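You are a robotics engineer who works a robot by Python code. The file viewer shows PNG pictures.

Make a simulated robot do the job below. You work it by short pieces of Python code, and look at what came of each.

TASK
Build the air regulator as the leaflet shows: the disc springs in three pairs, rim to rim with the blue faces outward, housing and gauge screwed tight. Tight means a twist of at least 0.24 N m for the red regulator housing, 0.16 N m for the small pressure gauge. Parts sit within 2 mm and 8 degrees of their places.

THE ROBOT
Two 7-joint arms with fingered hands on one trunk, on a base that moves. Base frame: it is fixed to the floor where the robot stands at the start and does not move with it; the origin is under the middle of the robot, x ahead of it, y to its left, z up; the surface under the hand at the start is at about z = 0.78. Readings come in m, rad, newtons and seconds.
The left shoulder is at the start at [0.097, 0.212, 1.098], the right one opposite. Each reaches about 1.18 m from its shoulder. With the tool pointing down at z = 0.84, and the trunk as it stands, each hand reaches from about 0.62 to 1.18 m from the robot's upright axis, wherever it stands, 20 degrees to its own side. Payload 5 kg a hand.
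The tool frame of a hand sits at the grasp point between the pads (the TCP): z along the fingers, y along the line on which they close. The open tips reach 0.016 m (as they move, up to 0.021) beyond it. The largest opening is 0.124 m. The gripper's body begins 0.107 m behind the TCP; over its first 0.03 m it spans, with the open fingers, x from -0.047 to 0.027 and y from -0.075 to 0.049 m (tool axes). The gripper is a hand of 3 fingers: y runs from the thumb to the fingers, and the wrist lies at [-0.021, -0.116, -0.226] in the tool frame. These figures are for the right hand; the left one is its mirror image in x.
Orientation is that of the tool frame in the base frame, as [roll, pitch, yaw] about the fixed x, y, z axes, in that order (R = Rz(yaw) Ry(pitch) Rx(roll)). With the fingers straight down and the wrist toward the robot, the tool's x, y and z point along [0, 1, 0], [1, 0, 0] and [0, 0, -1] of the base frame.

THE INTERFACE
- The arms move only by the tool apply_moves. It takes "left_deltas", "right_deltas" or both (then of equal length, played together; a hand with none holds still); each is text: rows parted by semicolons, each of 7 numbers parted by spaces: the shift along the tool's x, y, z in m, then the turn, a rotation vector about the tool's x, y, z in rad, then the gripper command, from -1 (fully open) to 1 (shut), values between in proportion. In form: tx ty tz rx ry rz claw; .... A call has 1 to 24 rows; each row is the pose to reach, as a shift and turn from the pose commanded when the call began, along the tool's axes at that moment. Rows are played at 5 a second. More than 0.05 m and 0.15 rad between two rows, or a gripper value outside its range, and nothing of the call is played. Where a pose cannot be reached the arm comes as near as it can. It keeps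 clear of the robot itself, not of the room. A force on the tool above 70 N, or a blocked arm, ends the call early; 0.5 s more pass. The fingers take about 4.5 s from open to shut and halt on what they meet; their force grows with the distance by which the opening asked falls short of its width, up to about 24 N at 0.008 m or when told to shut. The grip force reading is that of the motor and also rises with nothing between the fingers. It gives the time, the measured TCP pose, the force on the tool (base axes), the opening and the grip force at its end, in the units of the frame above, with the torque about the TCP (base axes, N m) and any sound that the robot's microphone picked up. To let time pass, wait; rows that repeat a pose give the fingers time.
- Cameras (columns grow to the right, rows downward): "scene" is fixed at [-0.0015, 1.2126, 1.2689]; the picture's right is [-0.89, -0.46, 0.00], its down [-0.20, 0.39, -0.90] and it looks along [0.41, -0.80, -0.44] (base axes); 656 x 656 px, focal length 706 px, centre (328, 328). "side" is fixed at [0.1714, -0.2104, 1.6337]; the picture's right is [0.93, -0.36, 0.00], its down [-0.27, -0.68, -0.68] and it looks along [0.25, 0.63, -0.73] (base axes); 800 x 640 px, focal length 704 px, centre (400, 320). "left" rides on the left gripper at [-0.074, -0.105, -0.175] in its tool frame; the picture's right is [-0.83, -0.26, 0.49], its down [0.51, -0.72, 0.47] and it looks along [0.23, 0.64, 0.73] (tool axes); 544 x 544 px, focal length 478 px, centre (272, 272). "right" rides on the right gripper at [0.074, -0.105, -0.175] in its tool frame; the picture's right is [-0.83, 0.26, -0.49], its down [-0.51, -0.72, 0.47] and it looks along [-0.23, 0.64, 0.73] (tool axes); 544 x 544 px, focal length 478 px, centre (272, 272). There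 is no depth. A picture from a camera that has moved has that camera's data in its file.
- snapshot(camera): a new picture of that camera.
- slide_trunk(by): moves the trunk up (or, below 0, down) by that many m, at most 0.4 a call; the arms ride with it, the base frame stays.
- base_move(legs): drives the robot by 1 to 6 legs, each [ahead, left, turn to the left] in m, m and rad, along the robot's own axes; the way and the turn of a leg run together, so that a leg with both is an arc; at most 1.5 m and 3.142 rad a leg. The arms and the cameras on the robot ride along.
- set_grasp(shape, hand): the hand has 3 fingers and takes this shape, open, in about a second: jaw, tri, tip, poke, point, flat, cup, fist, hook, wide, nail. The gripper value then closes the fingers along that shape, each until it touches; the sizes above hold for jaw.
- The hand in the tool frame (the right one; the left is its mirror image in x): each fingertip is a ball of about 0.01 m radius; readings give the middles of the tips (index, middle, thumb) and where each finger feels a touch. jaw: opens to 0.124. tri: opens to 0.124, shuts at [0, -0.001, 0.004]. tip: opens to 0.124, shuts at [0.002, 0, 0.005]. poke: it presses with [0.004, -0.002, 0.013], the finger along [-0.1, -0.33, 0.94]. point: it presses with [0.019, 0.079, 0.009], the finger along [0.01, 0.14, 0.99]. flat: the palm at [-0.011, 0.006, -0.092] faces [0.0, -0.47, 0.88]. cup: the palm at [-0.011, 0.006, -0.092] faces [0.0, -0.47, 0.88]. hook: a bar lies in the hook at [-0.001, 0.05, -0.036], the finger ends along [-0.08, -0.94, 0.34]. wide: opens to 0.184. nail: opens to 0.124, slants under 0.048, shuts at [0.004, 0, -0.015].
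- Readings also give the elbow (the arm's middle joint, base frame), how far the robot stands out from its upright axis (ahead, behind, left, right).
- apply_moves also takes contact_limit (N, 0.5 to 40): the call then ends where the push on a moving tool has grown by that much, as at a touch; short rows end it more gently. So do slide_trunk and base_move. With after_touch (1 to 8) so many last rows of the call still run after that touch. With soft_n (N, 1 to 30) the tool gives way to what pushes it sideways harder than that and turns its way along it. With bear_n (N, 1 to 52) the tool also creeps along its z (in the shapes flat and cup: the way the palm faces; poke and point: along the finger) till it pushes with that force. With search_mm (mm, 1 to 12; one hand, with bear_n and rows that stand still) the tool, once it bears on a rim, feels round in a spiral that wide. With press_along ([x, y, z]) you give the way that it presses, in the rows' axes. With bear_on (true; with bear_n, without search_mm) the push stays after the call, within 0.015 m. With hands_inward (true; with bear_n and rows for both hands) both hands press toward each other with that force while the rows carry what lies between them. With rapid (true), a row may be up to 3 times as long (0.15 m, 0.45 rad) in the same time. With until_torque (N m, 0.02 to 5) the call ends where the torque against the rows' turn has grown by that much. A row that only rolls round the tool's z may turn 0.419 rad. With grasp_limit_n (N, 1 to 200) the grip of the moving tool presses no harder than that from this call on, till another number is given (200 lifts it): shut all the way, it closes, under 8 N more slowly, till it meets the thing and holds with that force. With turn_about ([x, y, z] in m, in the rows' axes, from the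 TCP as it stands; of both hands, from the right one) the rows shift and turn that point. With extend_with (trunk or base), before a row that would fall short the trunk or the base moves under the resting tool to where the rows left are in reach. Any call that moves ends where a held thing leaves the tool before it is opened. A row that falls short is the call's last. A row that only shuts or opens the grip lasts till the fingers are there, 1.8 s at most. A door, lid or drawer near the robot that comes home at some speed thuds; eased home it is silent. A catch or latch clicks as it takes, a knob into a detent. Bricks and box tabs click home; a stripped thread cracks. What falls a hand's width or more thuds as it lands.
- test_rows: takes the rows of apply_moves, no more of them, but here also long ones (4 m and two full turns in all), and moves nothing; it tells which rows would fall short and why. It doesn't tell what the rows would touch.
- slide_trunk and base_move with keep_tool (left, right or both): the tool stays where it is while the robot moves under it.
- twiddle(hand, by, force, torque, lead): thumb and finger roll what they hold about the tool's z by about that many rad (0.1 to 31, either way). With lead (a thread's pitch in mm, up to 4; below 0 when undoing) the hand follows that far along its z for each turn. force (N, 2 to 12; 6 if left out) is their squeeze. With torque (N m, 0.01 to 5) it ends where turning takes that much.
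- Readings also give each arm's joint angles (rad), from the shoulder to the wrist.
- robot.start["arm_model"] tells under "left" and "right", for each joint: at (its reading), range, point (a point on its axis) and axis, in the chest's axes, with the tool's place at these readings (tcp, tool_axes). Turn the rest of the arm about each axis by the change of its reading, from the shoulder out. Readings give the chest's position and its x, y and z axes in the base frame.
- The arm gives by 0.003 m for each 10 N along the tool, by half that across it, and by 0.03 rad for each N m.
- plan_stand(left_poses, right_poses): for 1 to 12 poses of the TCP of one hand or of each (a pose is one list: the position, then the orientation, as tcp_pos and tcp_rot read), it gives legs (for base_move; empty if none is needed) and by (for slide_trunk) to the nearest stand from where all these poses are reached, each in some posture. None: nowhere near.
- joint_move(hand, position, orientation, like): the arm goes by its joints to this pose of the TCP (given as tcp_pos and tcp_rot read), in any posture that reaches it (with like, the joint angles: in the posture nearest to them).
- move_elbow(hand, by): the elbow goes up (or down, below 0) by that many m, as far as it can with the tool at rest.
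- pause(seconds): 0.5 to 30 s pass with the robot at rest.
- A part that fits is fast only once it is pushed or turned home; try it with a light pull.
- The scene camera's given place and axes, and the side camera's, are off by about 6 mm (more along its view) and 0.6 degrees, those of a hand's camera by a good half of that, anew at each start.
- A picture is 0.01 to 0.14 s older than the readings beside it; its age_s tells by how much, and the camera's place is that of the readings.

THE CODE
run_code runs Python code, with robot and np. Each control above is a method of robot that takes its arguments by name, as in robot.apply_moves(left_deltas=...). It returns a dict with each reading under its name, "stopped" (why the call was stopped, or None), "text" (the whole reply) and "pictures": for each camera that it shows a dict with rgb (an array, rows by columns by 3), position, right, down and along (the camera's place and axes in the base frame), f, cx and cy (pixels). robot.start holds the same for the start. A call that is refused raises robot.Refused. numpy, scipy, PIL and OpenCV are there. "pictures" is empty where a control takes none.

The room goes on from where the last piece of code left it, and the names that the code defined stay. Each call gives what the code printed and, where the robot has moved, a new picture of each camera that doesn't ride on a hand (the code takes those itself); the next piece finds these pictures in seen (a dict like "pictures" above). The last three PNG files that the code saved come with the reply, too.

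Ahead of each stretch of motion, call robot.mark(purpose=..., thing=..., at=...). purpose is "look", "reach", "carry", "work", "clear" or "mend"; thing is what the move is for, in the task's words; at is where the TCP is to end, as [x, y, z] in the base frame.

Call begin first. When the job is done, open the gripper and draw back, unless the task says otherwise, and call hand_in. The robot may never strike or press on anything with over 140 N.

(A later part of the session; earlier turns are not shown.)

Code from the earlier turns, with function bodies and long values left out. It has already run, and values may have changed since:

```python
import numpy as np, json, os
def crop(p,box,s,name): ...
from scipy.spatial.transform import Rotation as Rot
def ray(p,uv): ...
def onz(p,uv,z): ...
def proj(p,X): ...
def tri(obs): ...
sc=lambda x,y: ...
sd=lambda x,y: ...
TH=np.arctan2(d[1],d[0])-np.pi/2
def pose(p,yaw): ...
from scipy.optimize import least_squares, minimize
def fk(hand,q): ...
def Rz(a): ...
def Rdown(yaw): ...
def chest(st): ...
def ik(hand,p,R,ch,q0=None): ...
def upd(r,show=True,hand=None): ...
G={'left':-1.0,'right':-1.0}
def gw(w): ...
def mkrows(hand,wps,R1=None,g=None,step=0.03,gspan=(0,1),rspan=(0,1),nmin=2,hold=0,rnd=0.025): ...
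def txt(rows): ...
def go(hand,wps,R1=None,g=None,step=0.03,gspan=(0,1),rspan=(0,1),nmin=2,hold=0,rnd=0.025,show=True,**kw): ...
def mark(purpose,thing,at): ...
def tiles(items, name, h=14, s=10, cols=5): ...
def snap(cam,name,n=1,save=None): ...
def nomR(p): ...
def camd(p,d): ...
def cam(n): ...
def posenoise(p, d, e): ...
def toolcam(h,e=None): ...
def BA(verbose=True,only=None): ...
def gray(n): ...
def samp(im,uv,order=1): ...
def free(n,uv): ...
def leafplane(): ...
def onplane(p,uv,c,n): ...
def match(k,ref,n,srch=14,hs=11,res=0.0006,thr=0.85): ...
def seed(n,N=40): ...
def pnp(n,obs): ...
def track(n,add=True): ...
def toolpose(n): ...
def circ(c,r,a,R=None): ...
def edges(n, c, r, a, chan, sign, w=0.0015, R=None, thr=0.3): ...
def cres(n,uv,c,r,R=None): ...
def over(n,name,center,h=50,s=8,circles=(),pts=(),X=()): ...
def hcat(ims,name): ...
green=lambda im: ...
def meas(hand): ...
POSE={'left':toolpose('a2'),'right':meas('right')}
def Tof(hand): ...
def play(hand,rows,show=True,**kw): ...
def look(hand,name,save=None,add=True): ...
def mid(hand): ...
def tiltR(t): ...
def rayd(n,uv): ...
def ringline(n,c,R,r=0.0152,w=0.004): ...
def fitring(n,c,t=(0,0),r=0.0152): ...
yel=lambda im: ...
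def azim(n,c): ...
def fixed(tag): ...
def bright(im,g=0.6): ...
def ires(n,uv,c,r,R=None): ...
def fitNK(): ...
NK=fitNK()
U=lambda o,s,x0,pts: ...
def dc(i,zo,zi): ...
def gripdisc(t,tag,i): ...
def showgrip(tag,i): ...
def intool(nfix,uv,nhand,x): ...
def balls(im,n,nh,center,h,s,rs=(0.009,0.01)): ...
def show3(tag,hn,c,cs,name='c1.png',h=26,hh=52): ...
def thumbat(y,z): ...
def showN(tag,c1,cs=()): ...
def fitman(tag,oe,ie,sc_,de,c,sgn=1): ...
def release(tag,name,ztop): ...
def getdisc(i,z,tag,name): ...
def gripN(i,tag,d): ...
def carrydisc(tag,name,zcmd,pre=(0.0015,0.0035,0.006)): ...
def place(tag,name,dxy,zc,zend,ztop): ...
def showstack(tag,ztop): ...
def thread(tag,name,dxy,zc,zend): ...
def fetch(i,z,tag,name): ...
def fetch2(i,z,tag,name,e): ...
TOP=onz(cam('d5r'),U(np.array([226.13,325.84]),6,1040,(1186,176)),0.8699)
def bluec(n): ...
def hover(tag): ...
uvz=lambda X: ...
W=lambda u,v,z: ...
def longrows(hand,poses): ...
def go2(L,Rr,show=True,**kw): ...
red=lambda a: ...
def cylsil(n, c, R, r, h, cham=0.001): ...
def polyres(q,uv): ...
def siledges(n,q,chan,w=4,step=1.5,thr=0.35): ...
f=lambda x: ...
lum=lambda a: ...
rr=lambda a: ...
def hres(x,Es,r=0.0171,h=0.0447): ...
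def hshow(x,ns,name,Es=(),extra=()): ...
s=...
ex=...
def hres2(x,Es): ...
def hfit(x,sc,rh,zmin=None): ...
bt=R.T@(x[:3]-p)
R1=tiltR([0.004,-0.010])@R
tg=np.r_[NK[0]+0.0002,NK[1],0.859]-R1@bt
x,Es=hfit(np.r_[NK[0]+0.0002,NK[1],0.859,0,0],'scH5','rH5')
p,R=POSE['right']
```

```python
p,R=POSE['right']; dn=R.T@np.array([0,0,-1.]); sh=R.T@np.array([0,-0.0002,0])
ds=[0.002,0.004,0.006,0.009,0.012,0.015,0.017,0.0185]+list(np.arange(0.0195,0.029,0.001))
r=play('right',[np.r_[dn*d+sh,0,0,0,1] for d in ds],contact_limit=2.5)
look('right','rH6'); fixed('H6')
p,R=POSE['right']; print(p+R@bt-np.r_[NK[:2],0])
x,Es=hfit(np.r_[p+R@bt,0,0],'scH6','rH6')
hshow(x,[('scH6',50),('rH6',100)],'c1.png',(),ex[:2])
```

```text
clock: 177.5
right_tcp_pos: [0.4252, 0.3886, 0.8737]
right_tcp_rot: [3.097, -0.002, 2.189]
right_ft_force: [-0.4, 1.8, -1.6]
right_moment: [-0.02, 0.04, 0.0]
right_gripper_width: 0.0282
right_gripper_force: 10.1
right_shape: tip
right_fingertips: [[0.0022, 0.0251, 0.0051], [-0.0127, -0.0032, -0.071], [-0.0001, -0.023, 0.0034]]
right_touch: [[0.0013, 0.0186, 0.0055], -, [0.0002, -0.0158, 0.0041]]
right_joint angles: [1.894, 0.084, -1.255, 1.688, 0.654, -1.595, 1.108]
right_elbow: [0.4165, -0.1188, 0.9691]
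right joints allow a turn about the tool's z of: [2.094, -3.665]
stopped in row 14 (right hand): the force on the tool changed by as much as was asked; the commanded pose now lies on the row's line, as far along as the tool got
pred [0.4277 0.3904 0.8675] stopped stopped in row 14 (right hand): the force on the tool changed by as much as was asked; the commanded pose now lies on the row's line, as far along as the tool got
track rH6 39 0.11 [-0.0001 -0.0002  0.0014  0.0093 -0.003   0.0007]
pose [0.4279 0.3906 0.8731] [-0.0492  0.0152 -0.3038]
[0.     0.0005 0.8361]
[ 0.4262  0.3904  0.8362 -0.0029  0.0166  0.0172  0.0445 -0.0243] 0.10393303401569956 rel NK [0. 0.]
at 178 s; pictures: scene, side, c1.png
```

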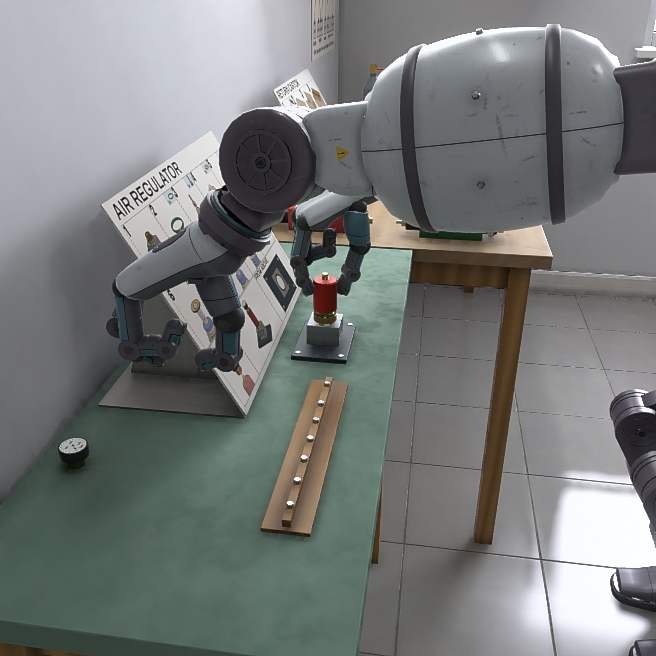

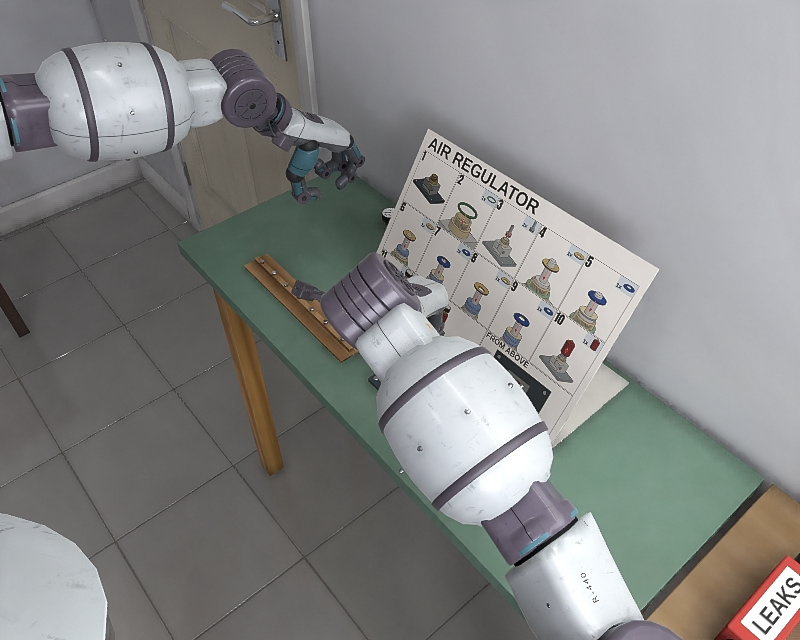

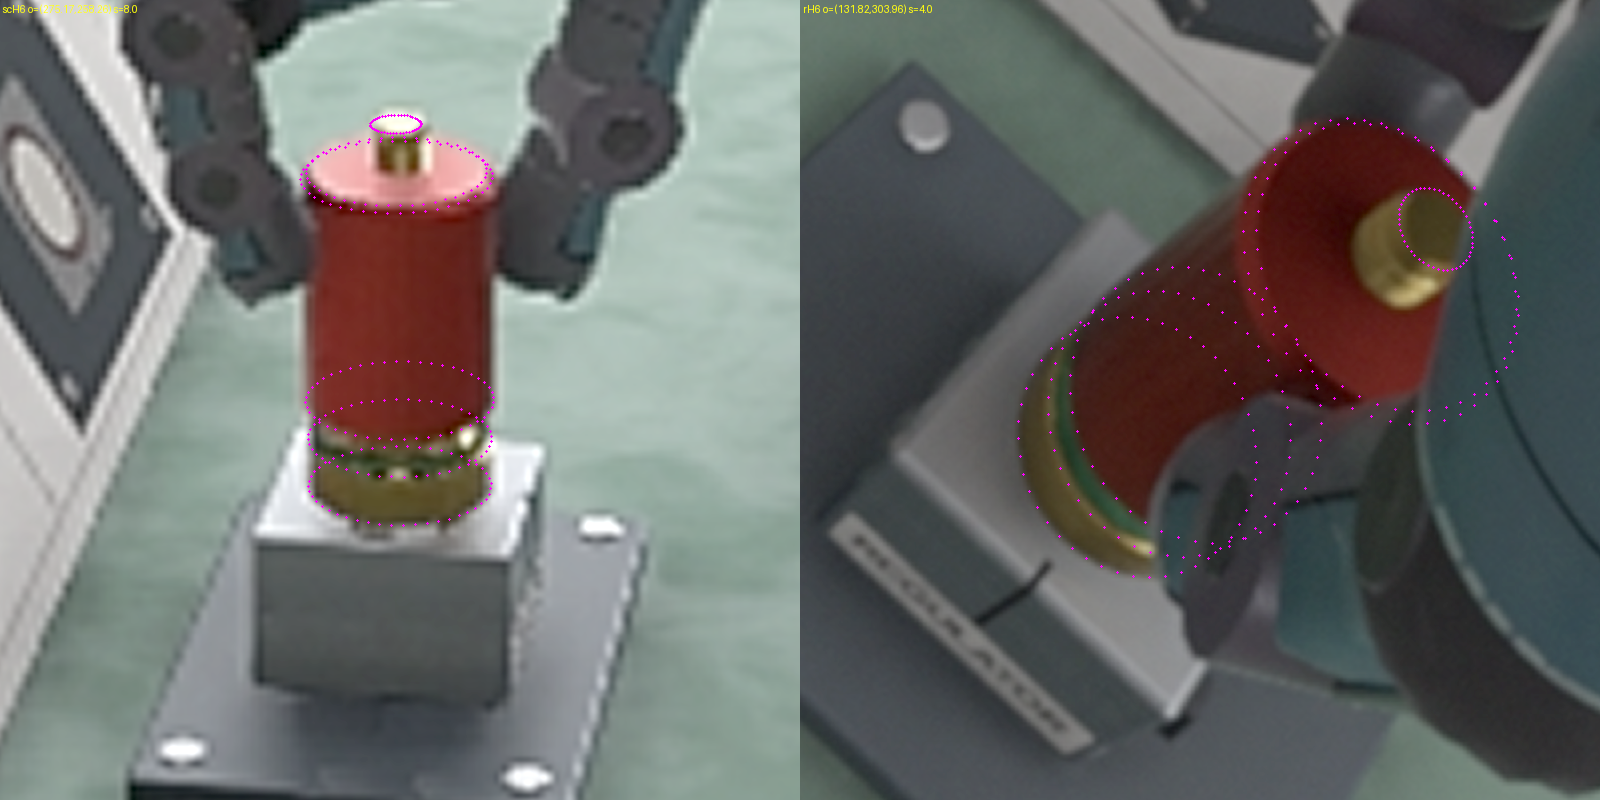

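```python
p,R=POSE['right']
mark('work','red regulator housing',p-[0,0,0.005])
r=upd(robot.twiddle(hand='right',by=6.3,force=8,torque=0.32,lead=1.5),True,'right'); print(r['stopped'])
POSE['right']=meas('right'); look('right','rH7'); fixed('H7')
x,Es=hfit(np.r_[NK[:2],0.835,0,0],'scH7','rH7')
hshow(x,[('scH7',50),('rH7',100)],'c1.png',(),ex[:2])
```

```text
clock: 198.0
right_tcp_pos: [0.4252, 0.3877, 0.8722]
right_tcp_rot: [3.096, -0.001, 2.188]
right_ft_force: [1.3, -0.1, -0.7]
right_moment: [0.0, 0.0, 0.04]
right_gripper_width: 0.022
right_gripper_force: 0.1
right_shape: tip
right_fingertips: [[0.0121, 0.0263, 0.0058], [-0.0123, -0.005, -0.0606], [-0.0107, -0.0245, 0.0056]]
right_joint angles: [1.89, 0.086, -1.257, 1.691, 0.651, -1.595, 1.108]
right_elbow: [0.4142, -0.1207, 0.9652]
fingers rolled: 6.336
strokes: 10
None
track rH7 38 0.12 [ 0.001   0.0002  0.002   0.0078 -0.0039 -0.0003]
pose [0.4278 0.3895 0.8714] [-0.0507  0.0153 -0.3033]
[ 0.4259  0.3909  0.8344 -0.0033  0.0155  0.0167  0.0455  0.2717] 0.16326433562215734 rel NK [-0.0004  0.0005]
at 198 s; pictures: scene, side, c1.png
```

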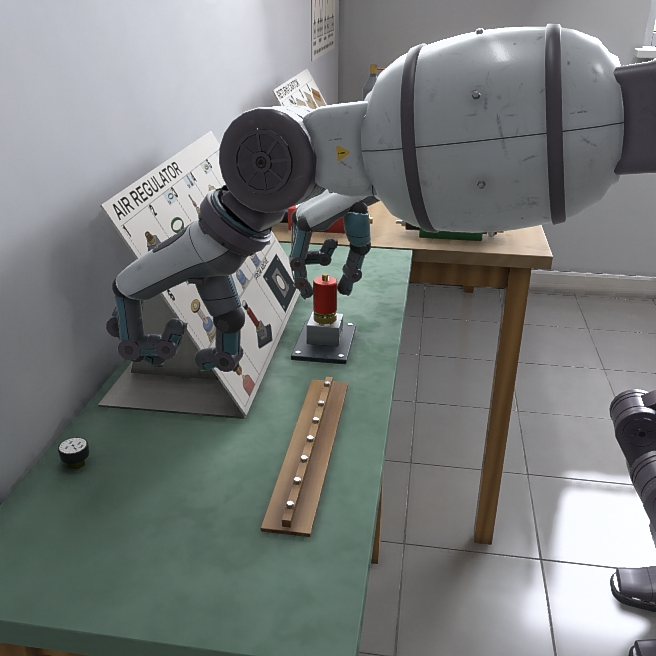

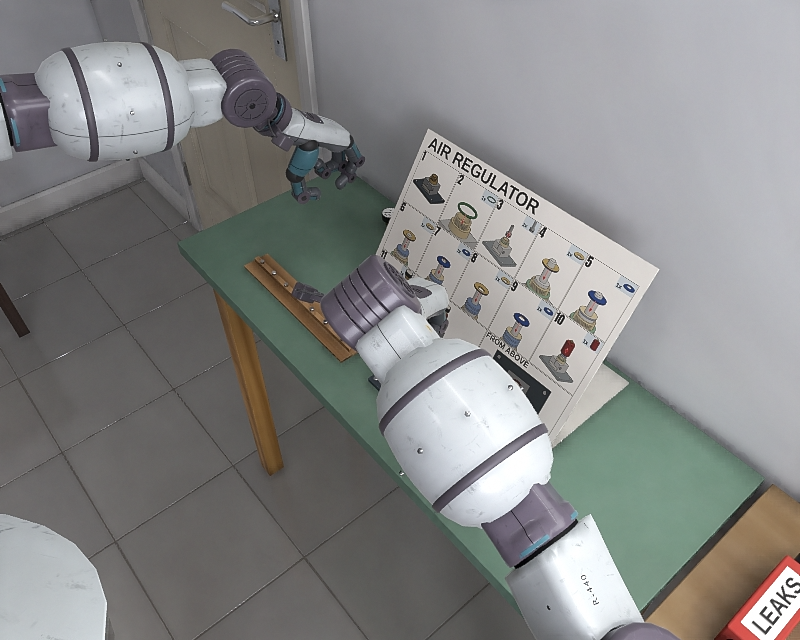

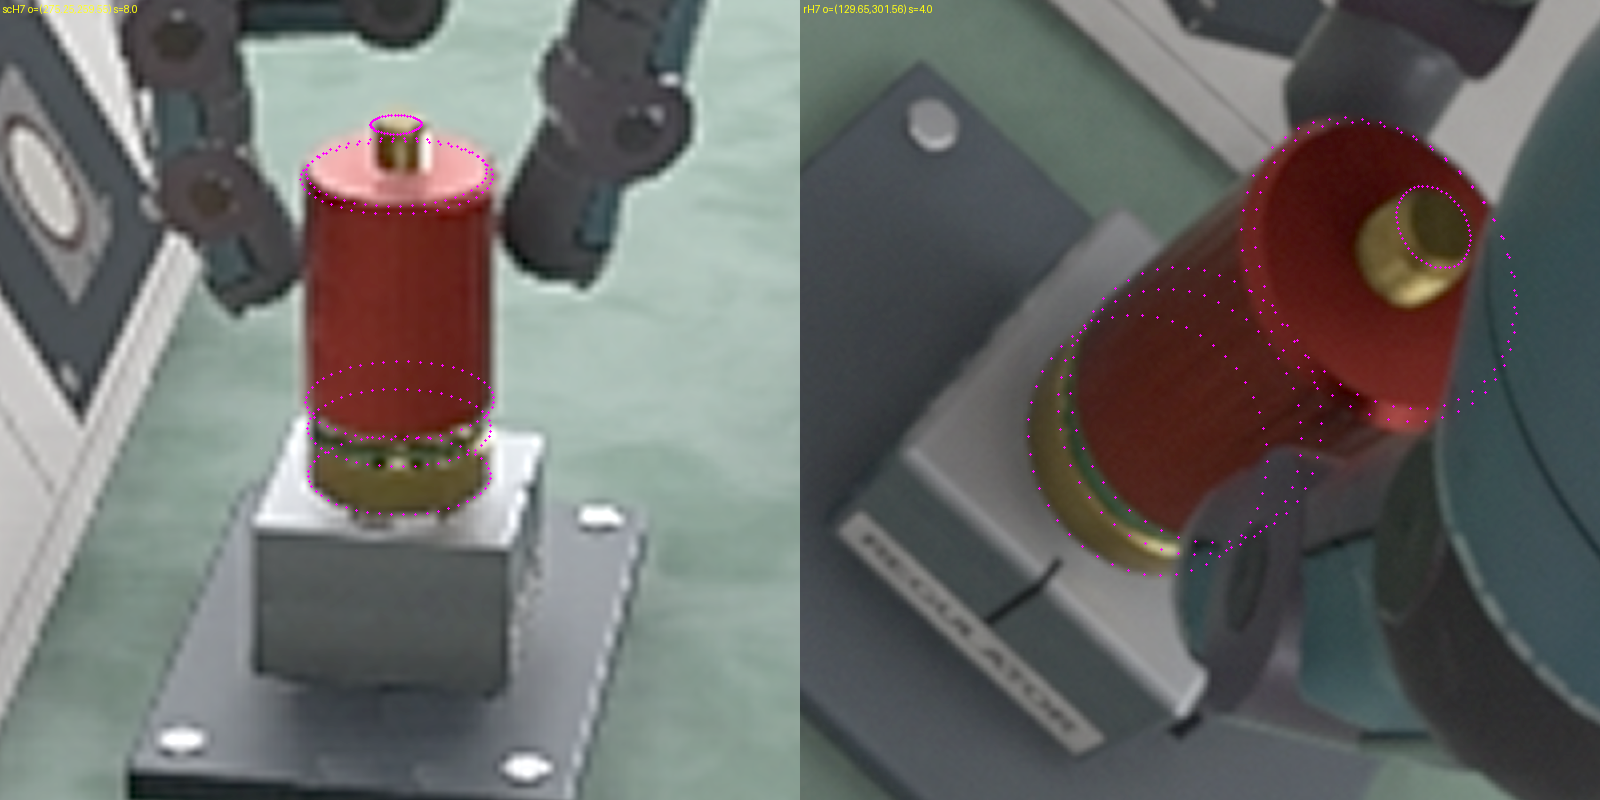

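```python
r=upd(robot.twiddle(hand='right',by=19,force=8,torque=0.33,lead=1.5),True,'right'); print(r['stopped'])
POSE['right']=meas('right'); look('right','rH8'); fixed('H8')
x,Es=hfit(np.r_[NK[:2],0.831,0,0],'scH8','rH8')
hshow(x,[('scH8',50),('rH8',100)],'c1.png',(),ex[:2])
```

```text
clock: 270.6
right_tcp_pos: [0.4113, 0.3949, 0.8711]
right_tcp_rot: [3.101, 0.014, 2.667]
right_ft_force: [0.1, -0.5, -0.2]
right_mean force: [-1.01, 0.3, 1.43]
right_moment: [0.0, -0.01, 0.02]
right_gripper_width: 0.0594
right_gripper_force: 0.0
right_shape: tip
right_fingertips: [[0.0002, 0.0396, 0.005], [-0.0132, -0.0049, -0.0573], [0.0004, -0.0424, 0.0036]]
right_joint angles: [1.902, 0.145, -1.258, 1.684, 0.871, -1.325, 0.667]
right_elbow: [0.4232, -0.1462, 0.9751]
fingers rolled: 16.197
strokes: 22
None
track rH8 29 0.15 [ 0.0016  0.      0.0029  0.0098 -0.0013  0.0002]
pose [0.412  0.3981 0.8701] [-0.0519  0.0082 -0.7796]
[ 0.4259  0.3912  0.8315 -0.0006  0.0065  0.0167  0.0445  0.3229] 0.17384566414044844 rel NK [-0.0003  0.0008]
at 271 s; pictures: scene, side, c1.png
```

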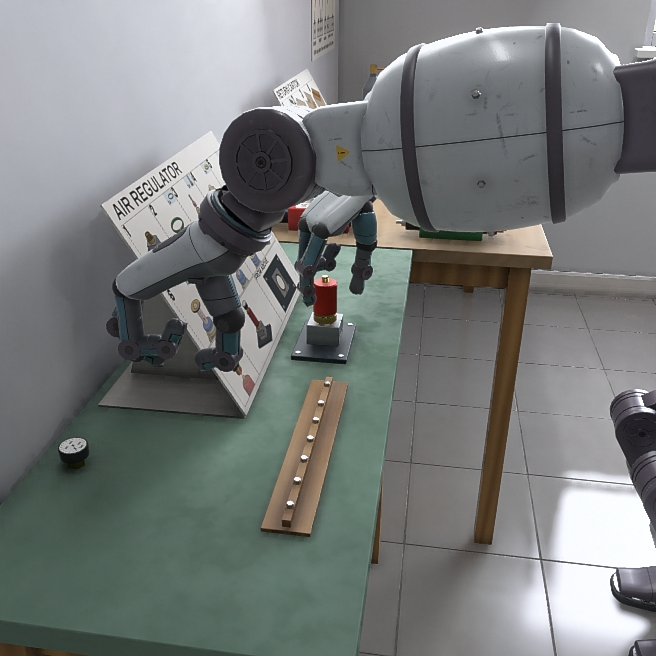

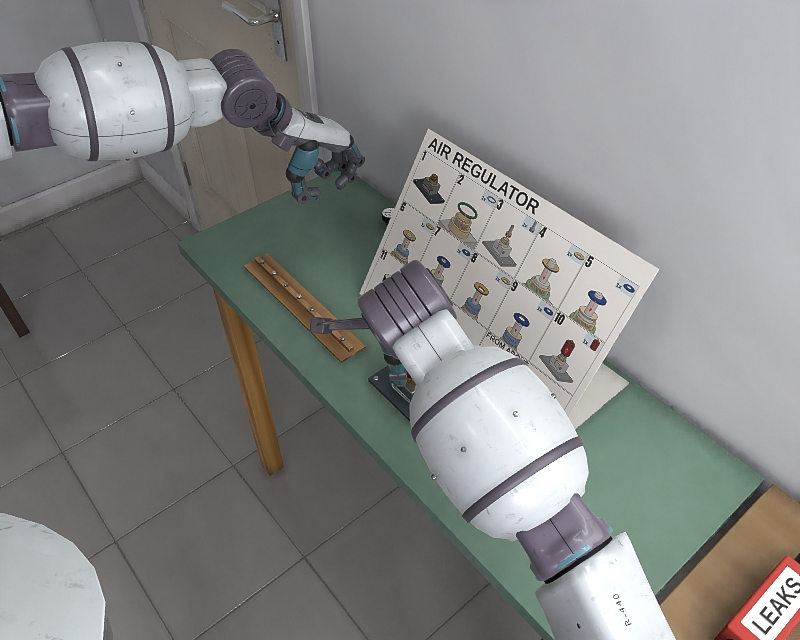

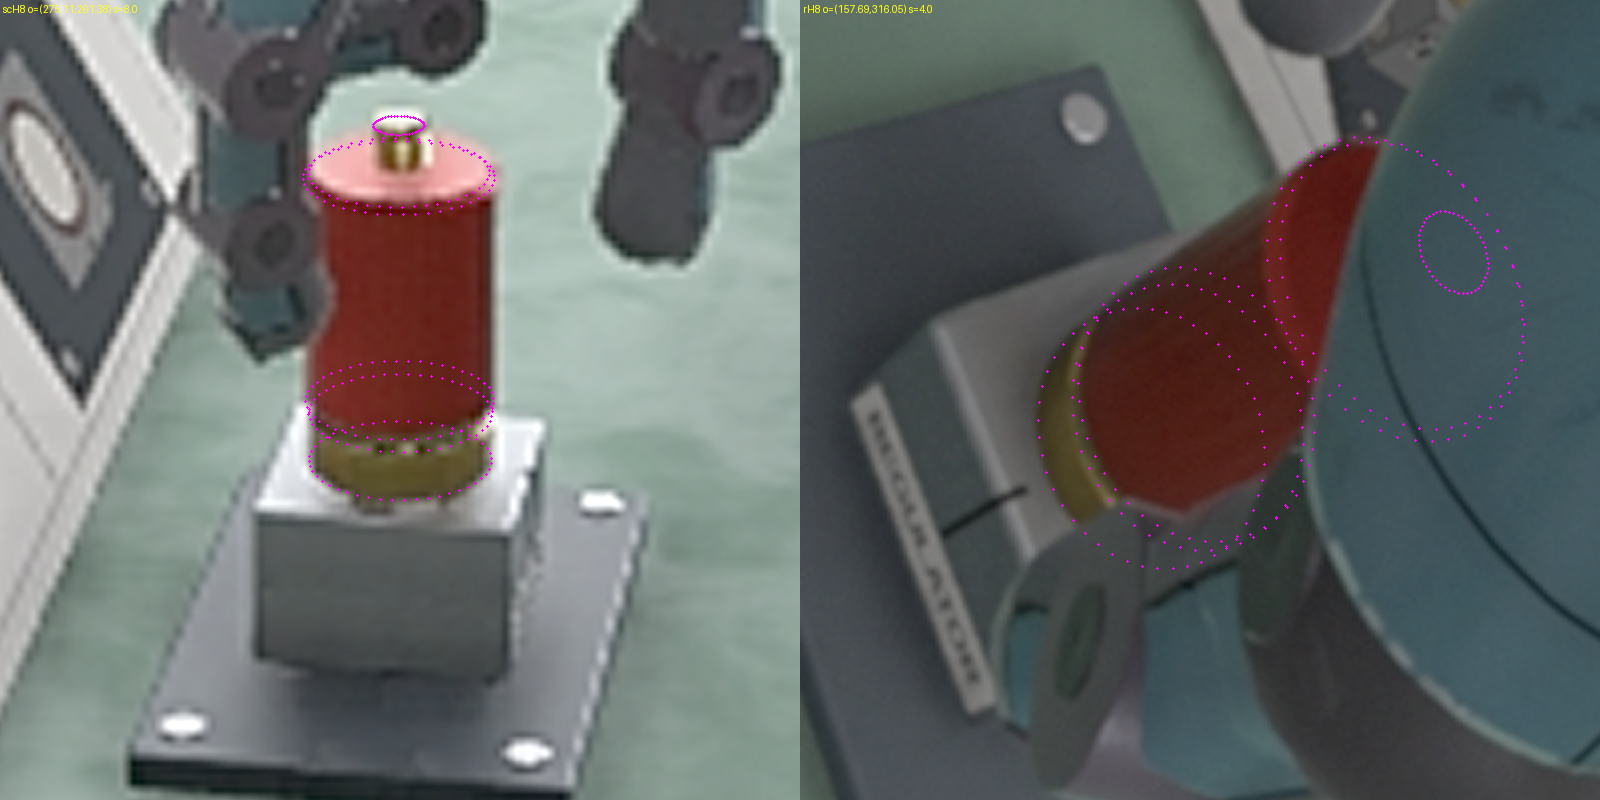

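```python
print(r['text']); print({k:v for k,v in r.items() if k not in('text','pictures')})
```

```text
clock: 270.6
left_tcp_pos: [0.4094, 0.7358, 0.9114]
left_tcp_rot: [-3.135, -0.004, 1.894]
left_ft_force: [0.1, 0.1, -0.3]
left_mean force: [0.09, -0.56, 0.19]
left_moment: [0.0, 0.02, -0.02]
left_gripper_width: 0.0311
left_gripper_force: 0.0
left_shape: nail
left_fingertips: [[-0.0039, 0.025, -0.0151], [0.0128, -0.0037, -0.058], [-0.0019, -0.0261, -0.0163]]
left_joint angles: [-0.288, 1.965, 0.731, 1.449, 1.71, -0.764, 0.206]
left_elbow: [-0.1276, 0.6053, 1.205]
right_tcp_pos: [0.4113, 0.3949, 0.8711]
right_tcp_rot: [3.101, 0.014, 2.667]
right_ft_force: [0.1, -0.5, -0.2]
right_mean force: [-1.01, 0.3, 1.43]
right_moment: [0.0, -0.01, 0.02]
right_gripper_width: 0.0594
right_gripper_force: 0.0
right_shape: tip
right_fingertips: [[0.0002, 0.0396, 0.005], [-0.0132, -0.0049, -0.0573], [0.0004, -0.0424, 0.0036]]
right_joint angles: [1.902, 0.145, -1.258, 1.684, 0.871, -1.325, 0.667]
right_elbow: [0.4232, -0.1462, 0.9751]
trunk travel left (down, up): [-0.289, 0.275]
robot x, y, heading: [-0.1823, -0.0952, 0.325]
stands out: [0.904, 0.295, 0.735, 0.321]
chest position: [-0.1089, -0.0654, 1.1118]
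chest axes: [[0.7722, 0.2587, -0.5804], [-0.3176, 0.9482, 0.0], [0.5504, 0.1843, 0.8143]]
fingers rolled: 16.197
strokes: 22
{'stopped': None, 'clock': 270.6, 'left_tcp_pos': [0.4094, 0.7358, 0.9114], 'left_tcp_rot': [-3.135, -0.004, 1.894], 'left_ft_force': [0.1, 0.1, -0.3], 'left_mean force': [0.09, -0.56, 0.19], 'left_moment': [0.0, 0.02, -0.02], 'left_gripper_width': 0.0311, 'left_gripper_force': 0.0, 'left_shape': 'nail', 'left_fingertips': [[-0.0039, 0.025, -0.0151], [0.0128, -0.0037, -0.058], [-0.0019, -0.0261, -0.0163]], 'left_joint angles': [-0.288, 1.965, 0.731, 1.449, 1.71, -0.764, 0.206], 'left_elbow': [-0.1276, 0.6053, 1.205], 'right_tcp_pos': [0.4113, 0.3949, 0.8711], 'right_tcp_rot': [3.101, 0.014, 2.667], 'right_ft_force': [0.1, -0.5, -0.2], 'right_mean force': [-1.01, 0.3, 1.43], 'right_moment': [0.0, -0.01, 0.02], 'right_gripper_width': 0.0594, 'right_gripper_force': 0.0, 'right_shape': 'tip', 'right_fingertips': [[0.0002, 0.0396, 0.005], [-0.0132, -0.0049, -0.0573], [0.0004, -0.0424, 0.0036]], 'right_joint angles': [1.902, 0.145, -1.258, 1.684, 0.871, -1.325, 0.667], 'right_elbow': [0.4232, -0.1462, 0.9751], 'trunk travel left (down, up)': [-0.289, 0.275], 'robot x, y, heading': [-0.1823, -0.0952, 0.325], 'stands out': [0.904, 0.295, 0.735, 0.321], 'chest position': [-0.1089, -0.0654, 1.1118], 'chest axes': [[0.7722, 0.2587, -0.5804], [-0.3176, 0.9482, 0.0], [0.5504, 0.1843, 0.8143]], 'fingers rolled': 16.197, 'strokes': 22}
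at 271 s; pictures: none, as the robot has not moved
```

```python
G['right']=gw(0.0594)
RT=Rdown(TH+0.75)@Rot.from_rotvec([-0.03,0,0]).as_matrix()
p,R=POSE['right']
offT=np.array([-0.0035,0.0005,0.004])
tg=np.r_[NK[:2],0.860]-RT@offT
mark('mend','red regulator housing',tg)
r=go('right',[np.r_[tg[:2],0.908]],R1=RT,step=0.02,show=False)
r=upd(robot.set_grasp(shape='tri',hand='right'),True,'right'); G['right']=-1
look('right','rH9',save='r.png'); fixed('H9')
x,Es=hfit(np.r_[NK[:2],0.831,0,0],'scH9','rH9')
hshow(x,[('scH9',50),('rH9',100)],'c1.png',(),ex[:2])
```

```text
clock: 272.4
right_tcp_pos: [0.4211, 0.3889, 0.9085]
right_tcp_rot: [3.119, 0.002, 2.635]
right_ft_force: [0.2, 0.6, -0.5]
right_moment: [0.02, -0.02, 0.0]
right_gripper_width: 0.1125
right_gripper_force: 0.0
right_shape: tri
right_fingertips: [[0.012, 0.0678, 0.0047], [-0.0129, 0.0629, 0.0047], [-0.0004, -0.0702, 0.0033]]
right_joint angles: [1.943, 0.143, -1.213, 1.669, 0.923, -1.382, 0.668]
right_elbow: [0.4299, -0.1435, 0.9949]
track rH9 32 0.14 [ 0.0001  0.0001  0.002   0.0095 -0.0005  0.0004]
pose [0.4224 0.3916 0.9082] [-0.0298  0.0133 -0.7477]
[ 0.4262  0.3907  0.8316 -0.0053  0.0025  0.0172  0.0442  0.0079] 0.09462602968785613 rel NK [0.     0.0003]
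at 275 s; pictures: scene, side, r.png, c1.png
```

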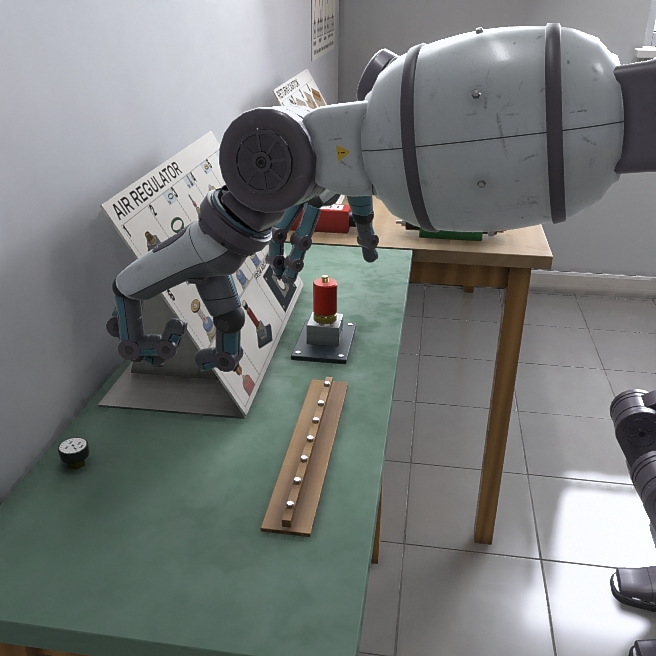

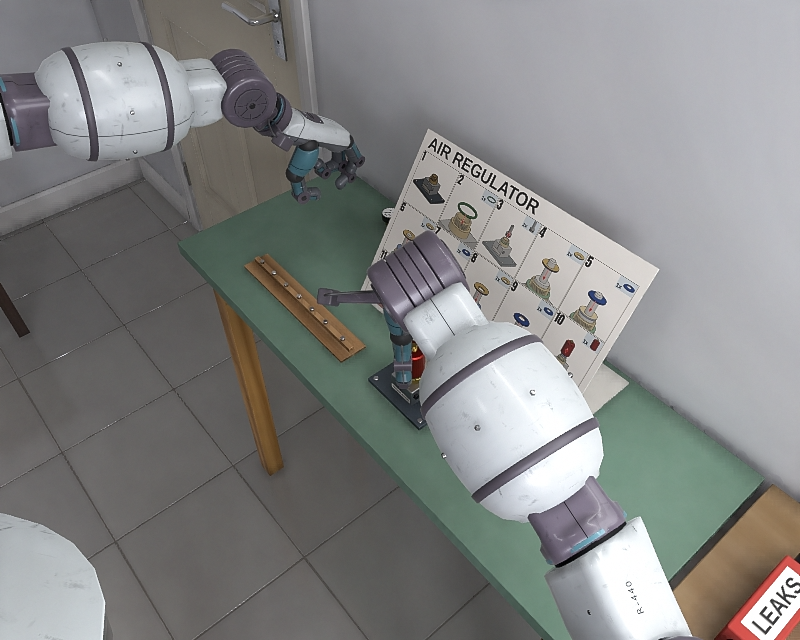

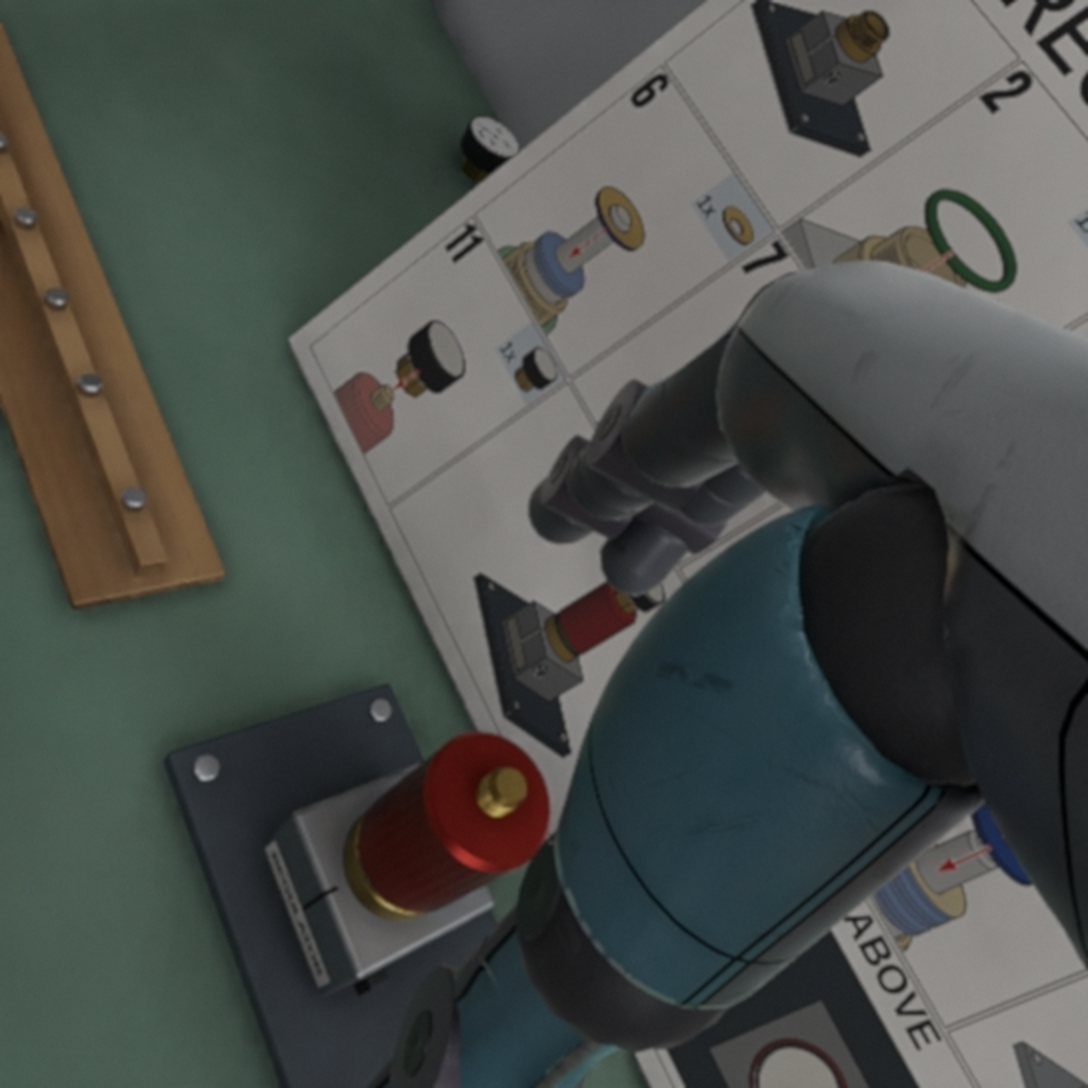

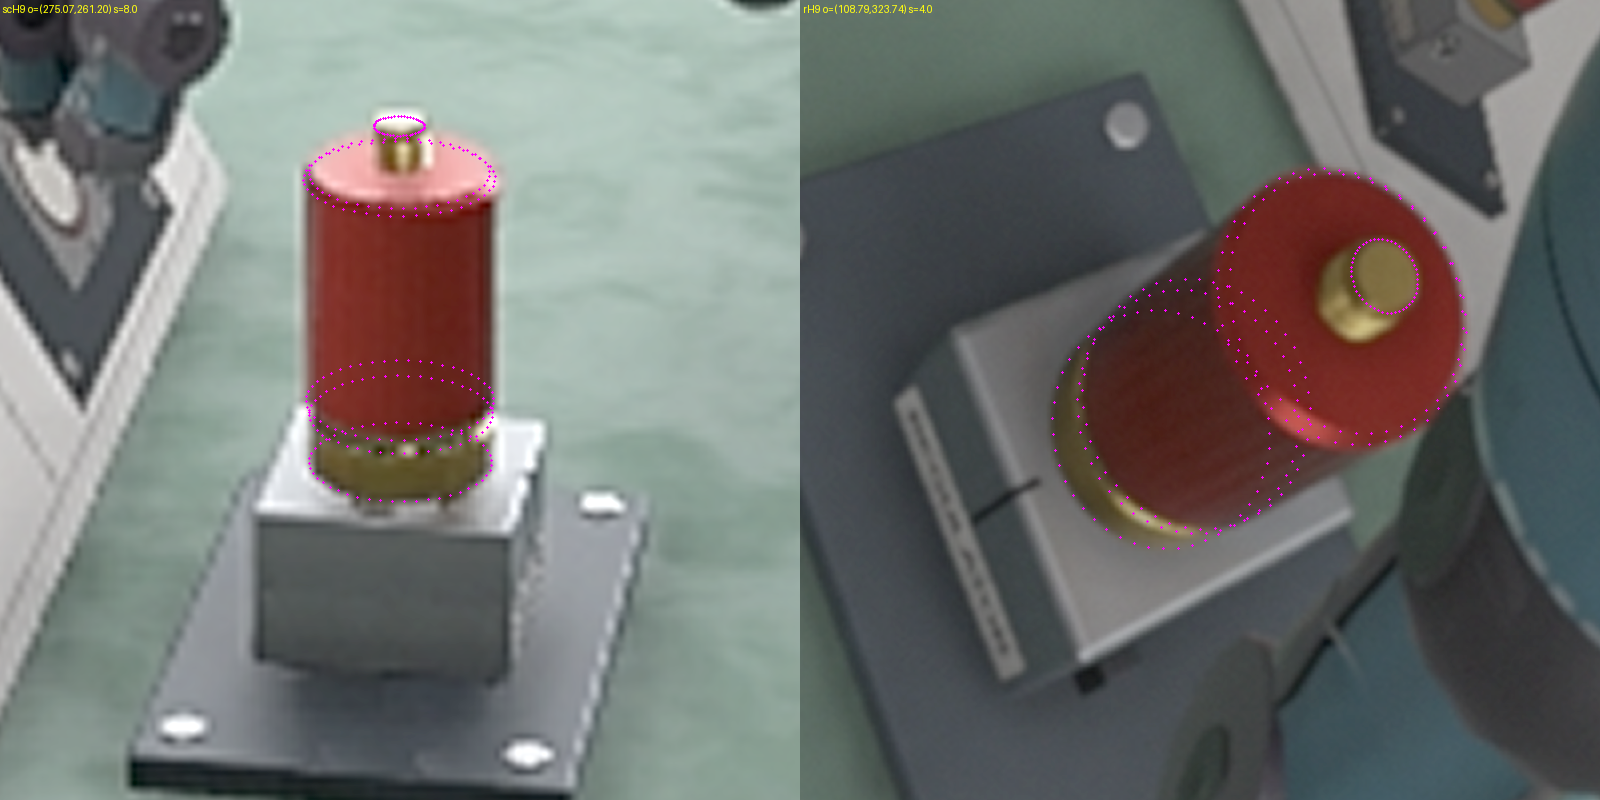

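```python
offT=np.array([-0.0006,-0.0005,0.004])
tg=np.r_[NK[0],NK[1]+0.0003,0.861]-RT@offT
mark('reach','red regulator housing',tg)
r=go('right',[tg],R1=RT,g=gw(0.046),step=0.008,hold=1)
look('right','rH10'); fixed('H10')
p,R=POSE['right']; print(R.T@(np.r_[NK[0],NK[1]+0.0003,0.861]-p))
hshow(x,[('scH10',50),('rH10',100)],'c1.png',(),ex[:2])
```

```text
clock: 277.4
right_tcp_pos: [0.4247, 0.3876, 0.866]
right_tcp_rot: [3.123, 0.008, 2.635]
right_ft_force: [-0.2, -0.9, 0.5]
right_moment: [0.01, -0.03, 0.02]
right_gripper_width: 0.0467
right_gripper_force: 0.1
right_shape: tri
right_fingertips: [[0.0111, 0.0325, 0.0054], [-0.0128, 0.0336, 0.0032], [0.0005, -0.0321, 0.003]]
right_joint angles: [1.904, 0.154, -1.253, 1.662, 0.885, -1.337, 0.667]
right_elbow: [0.4255, -0.1514, 0.9746]
right joints allow a turn about the tool's z of: [2.618, -2.967]
pred [0.4259 0.3913 0.865 ] stopped None
track rH10 31 0.18 [-0.0004 -0.0005  0.0034  0.0106 -0.0012  0.0007]
pose [0.427  0.3907 0.8651] [-0.0272  0.0051 -0.7484]
[ 0.0008 -0.0005  0.0041]
at 277 s; pictures: scene, side, c1.png
```

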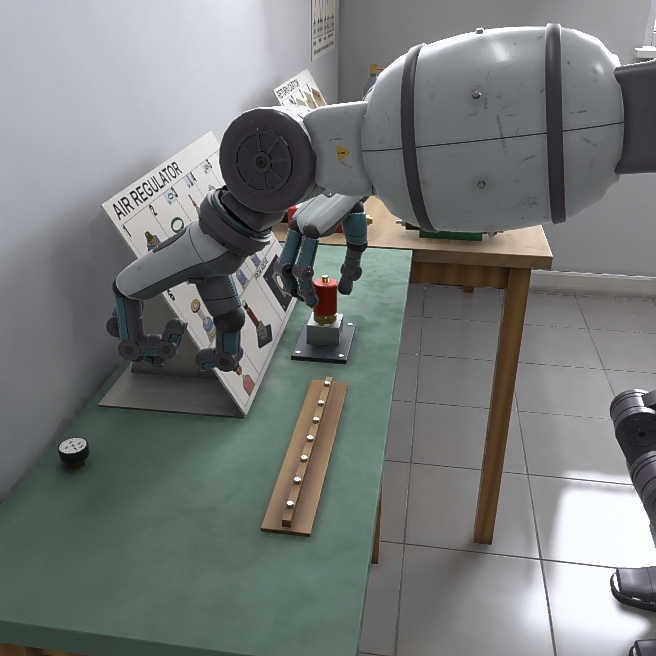

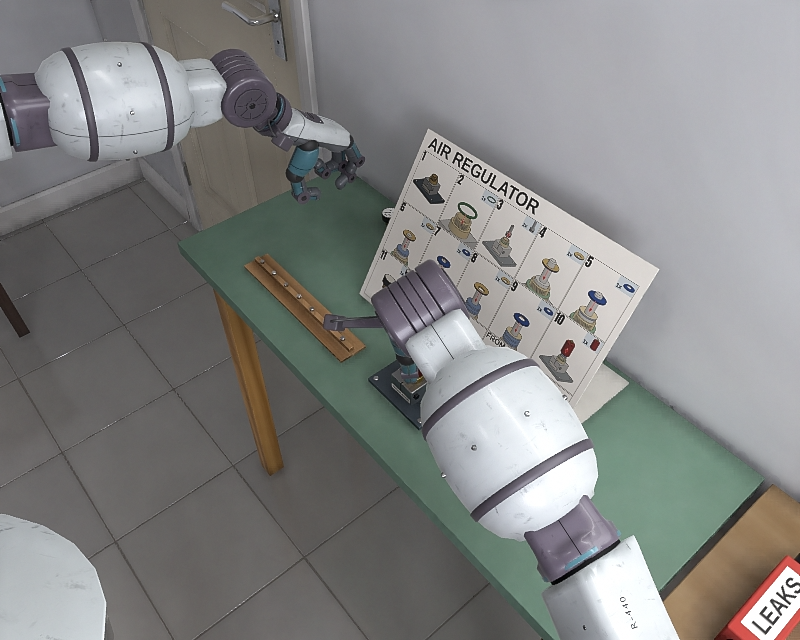

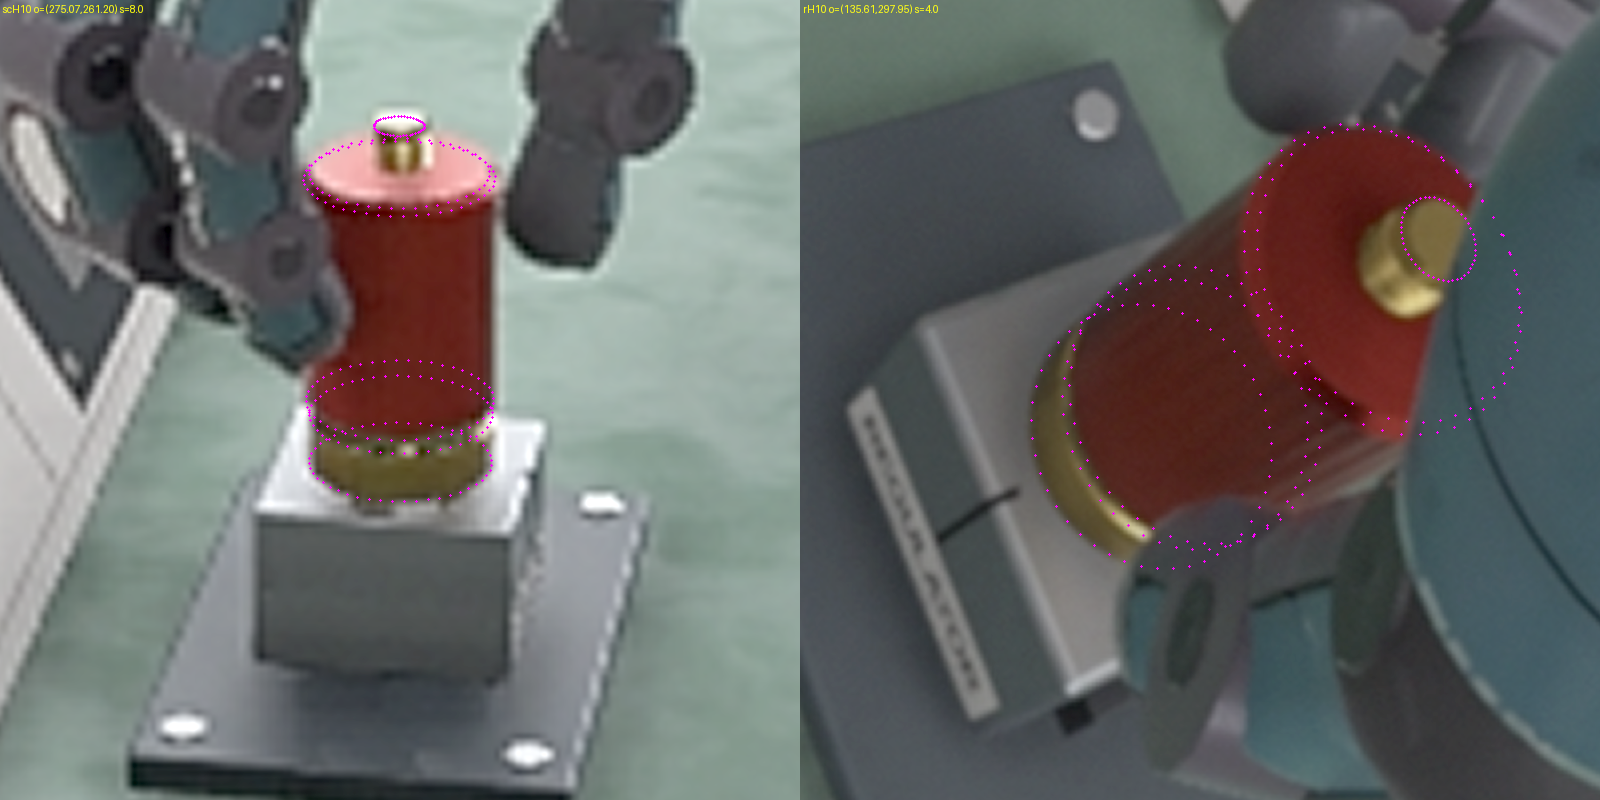

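```python
sh=[0.0012,0,0,0,0,0]
r=play('right',[sh+[gw(0.042)],sh+[1],sh+[1],sh+[1]],grasp_limit_n=200)
look('right','rH11'); fixed('H11')
p,R=POSE['right']; print(R.T@(np.r_[NK[0],NK[1]+0.0003,0.861]-p))
hshow(x,[('scH11',50),('rH11',100)],'c1.png',(),ex[:2])
```

```text
clock: 279.8
right_tcp_pos: [0.4239, 0.3886, 0.8673]
right_tcp_rot: [3.121, 0.008, 2.636]
right_ft_force: [0.2, 3.2, 0.0]
right_mean force: [0.44, 2.16, -0.13]
right_moment: [-0.01, 0.01, 0.0]
right_gripper_width: 0.0248
right_gripper_force: 24.0
right_shape: tri
right_fingertips: [[0.0129, 0.0215, 0.0054], [-0.0115, 0.0225, 0.0049], [0.0005, -0.0224, 0.0037]]
right_touch: [[0.0081, 0.0159, 0.0046], [-0.0101, 0.017, 0.0037], [-0.0005, -0.0161, 0.0035]]
right_joint angles: [1.902, 0.154, -1.253, 1.663, 0.881, -1.337, 0.67]
right_elbow: [0.4258, -0.1535, 0.9746]
right joints allow a turn about the tool's z of: [2.618, -2.967]
pred [0.426  0.3912 0.8651] stopped None
track rH11 32 0.16 [ 0.0005  0.0003  0.0018  0.0096 -0.0021  0.0002]
pose [0.4257 0.3918 0.865 ] [-0.0287  0.0055 -0.7484]
[-0.0009 -0.0008  0.004 ]
at 280 s; pictures: scene, side, c1.png
```

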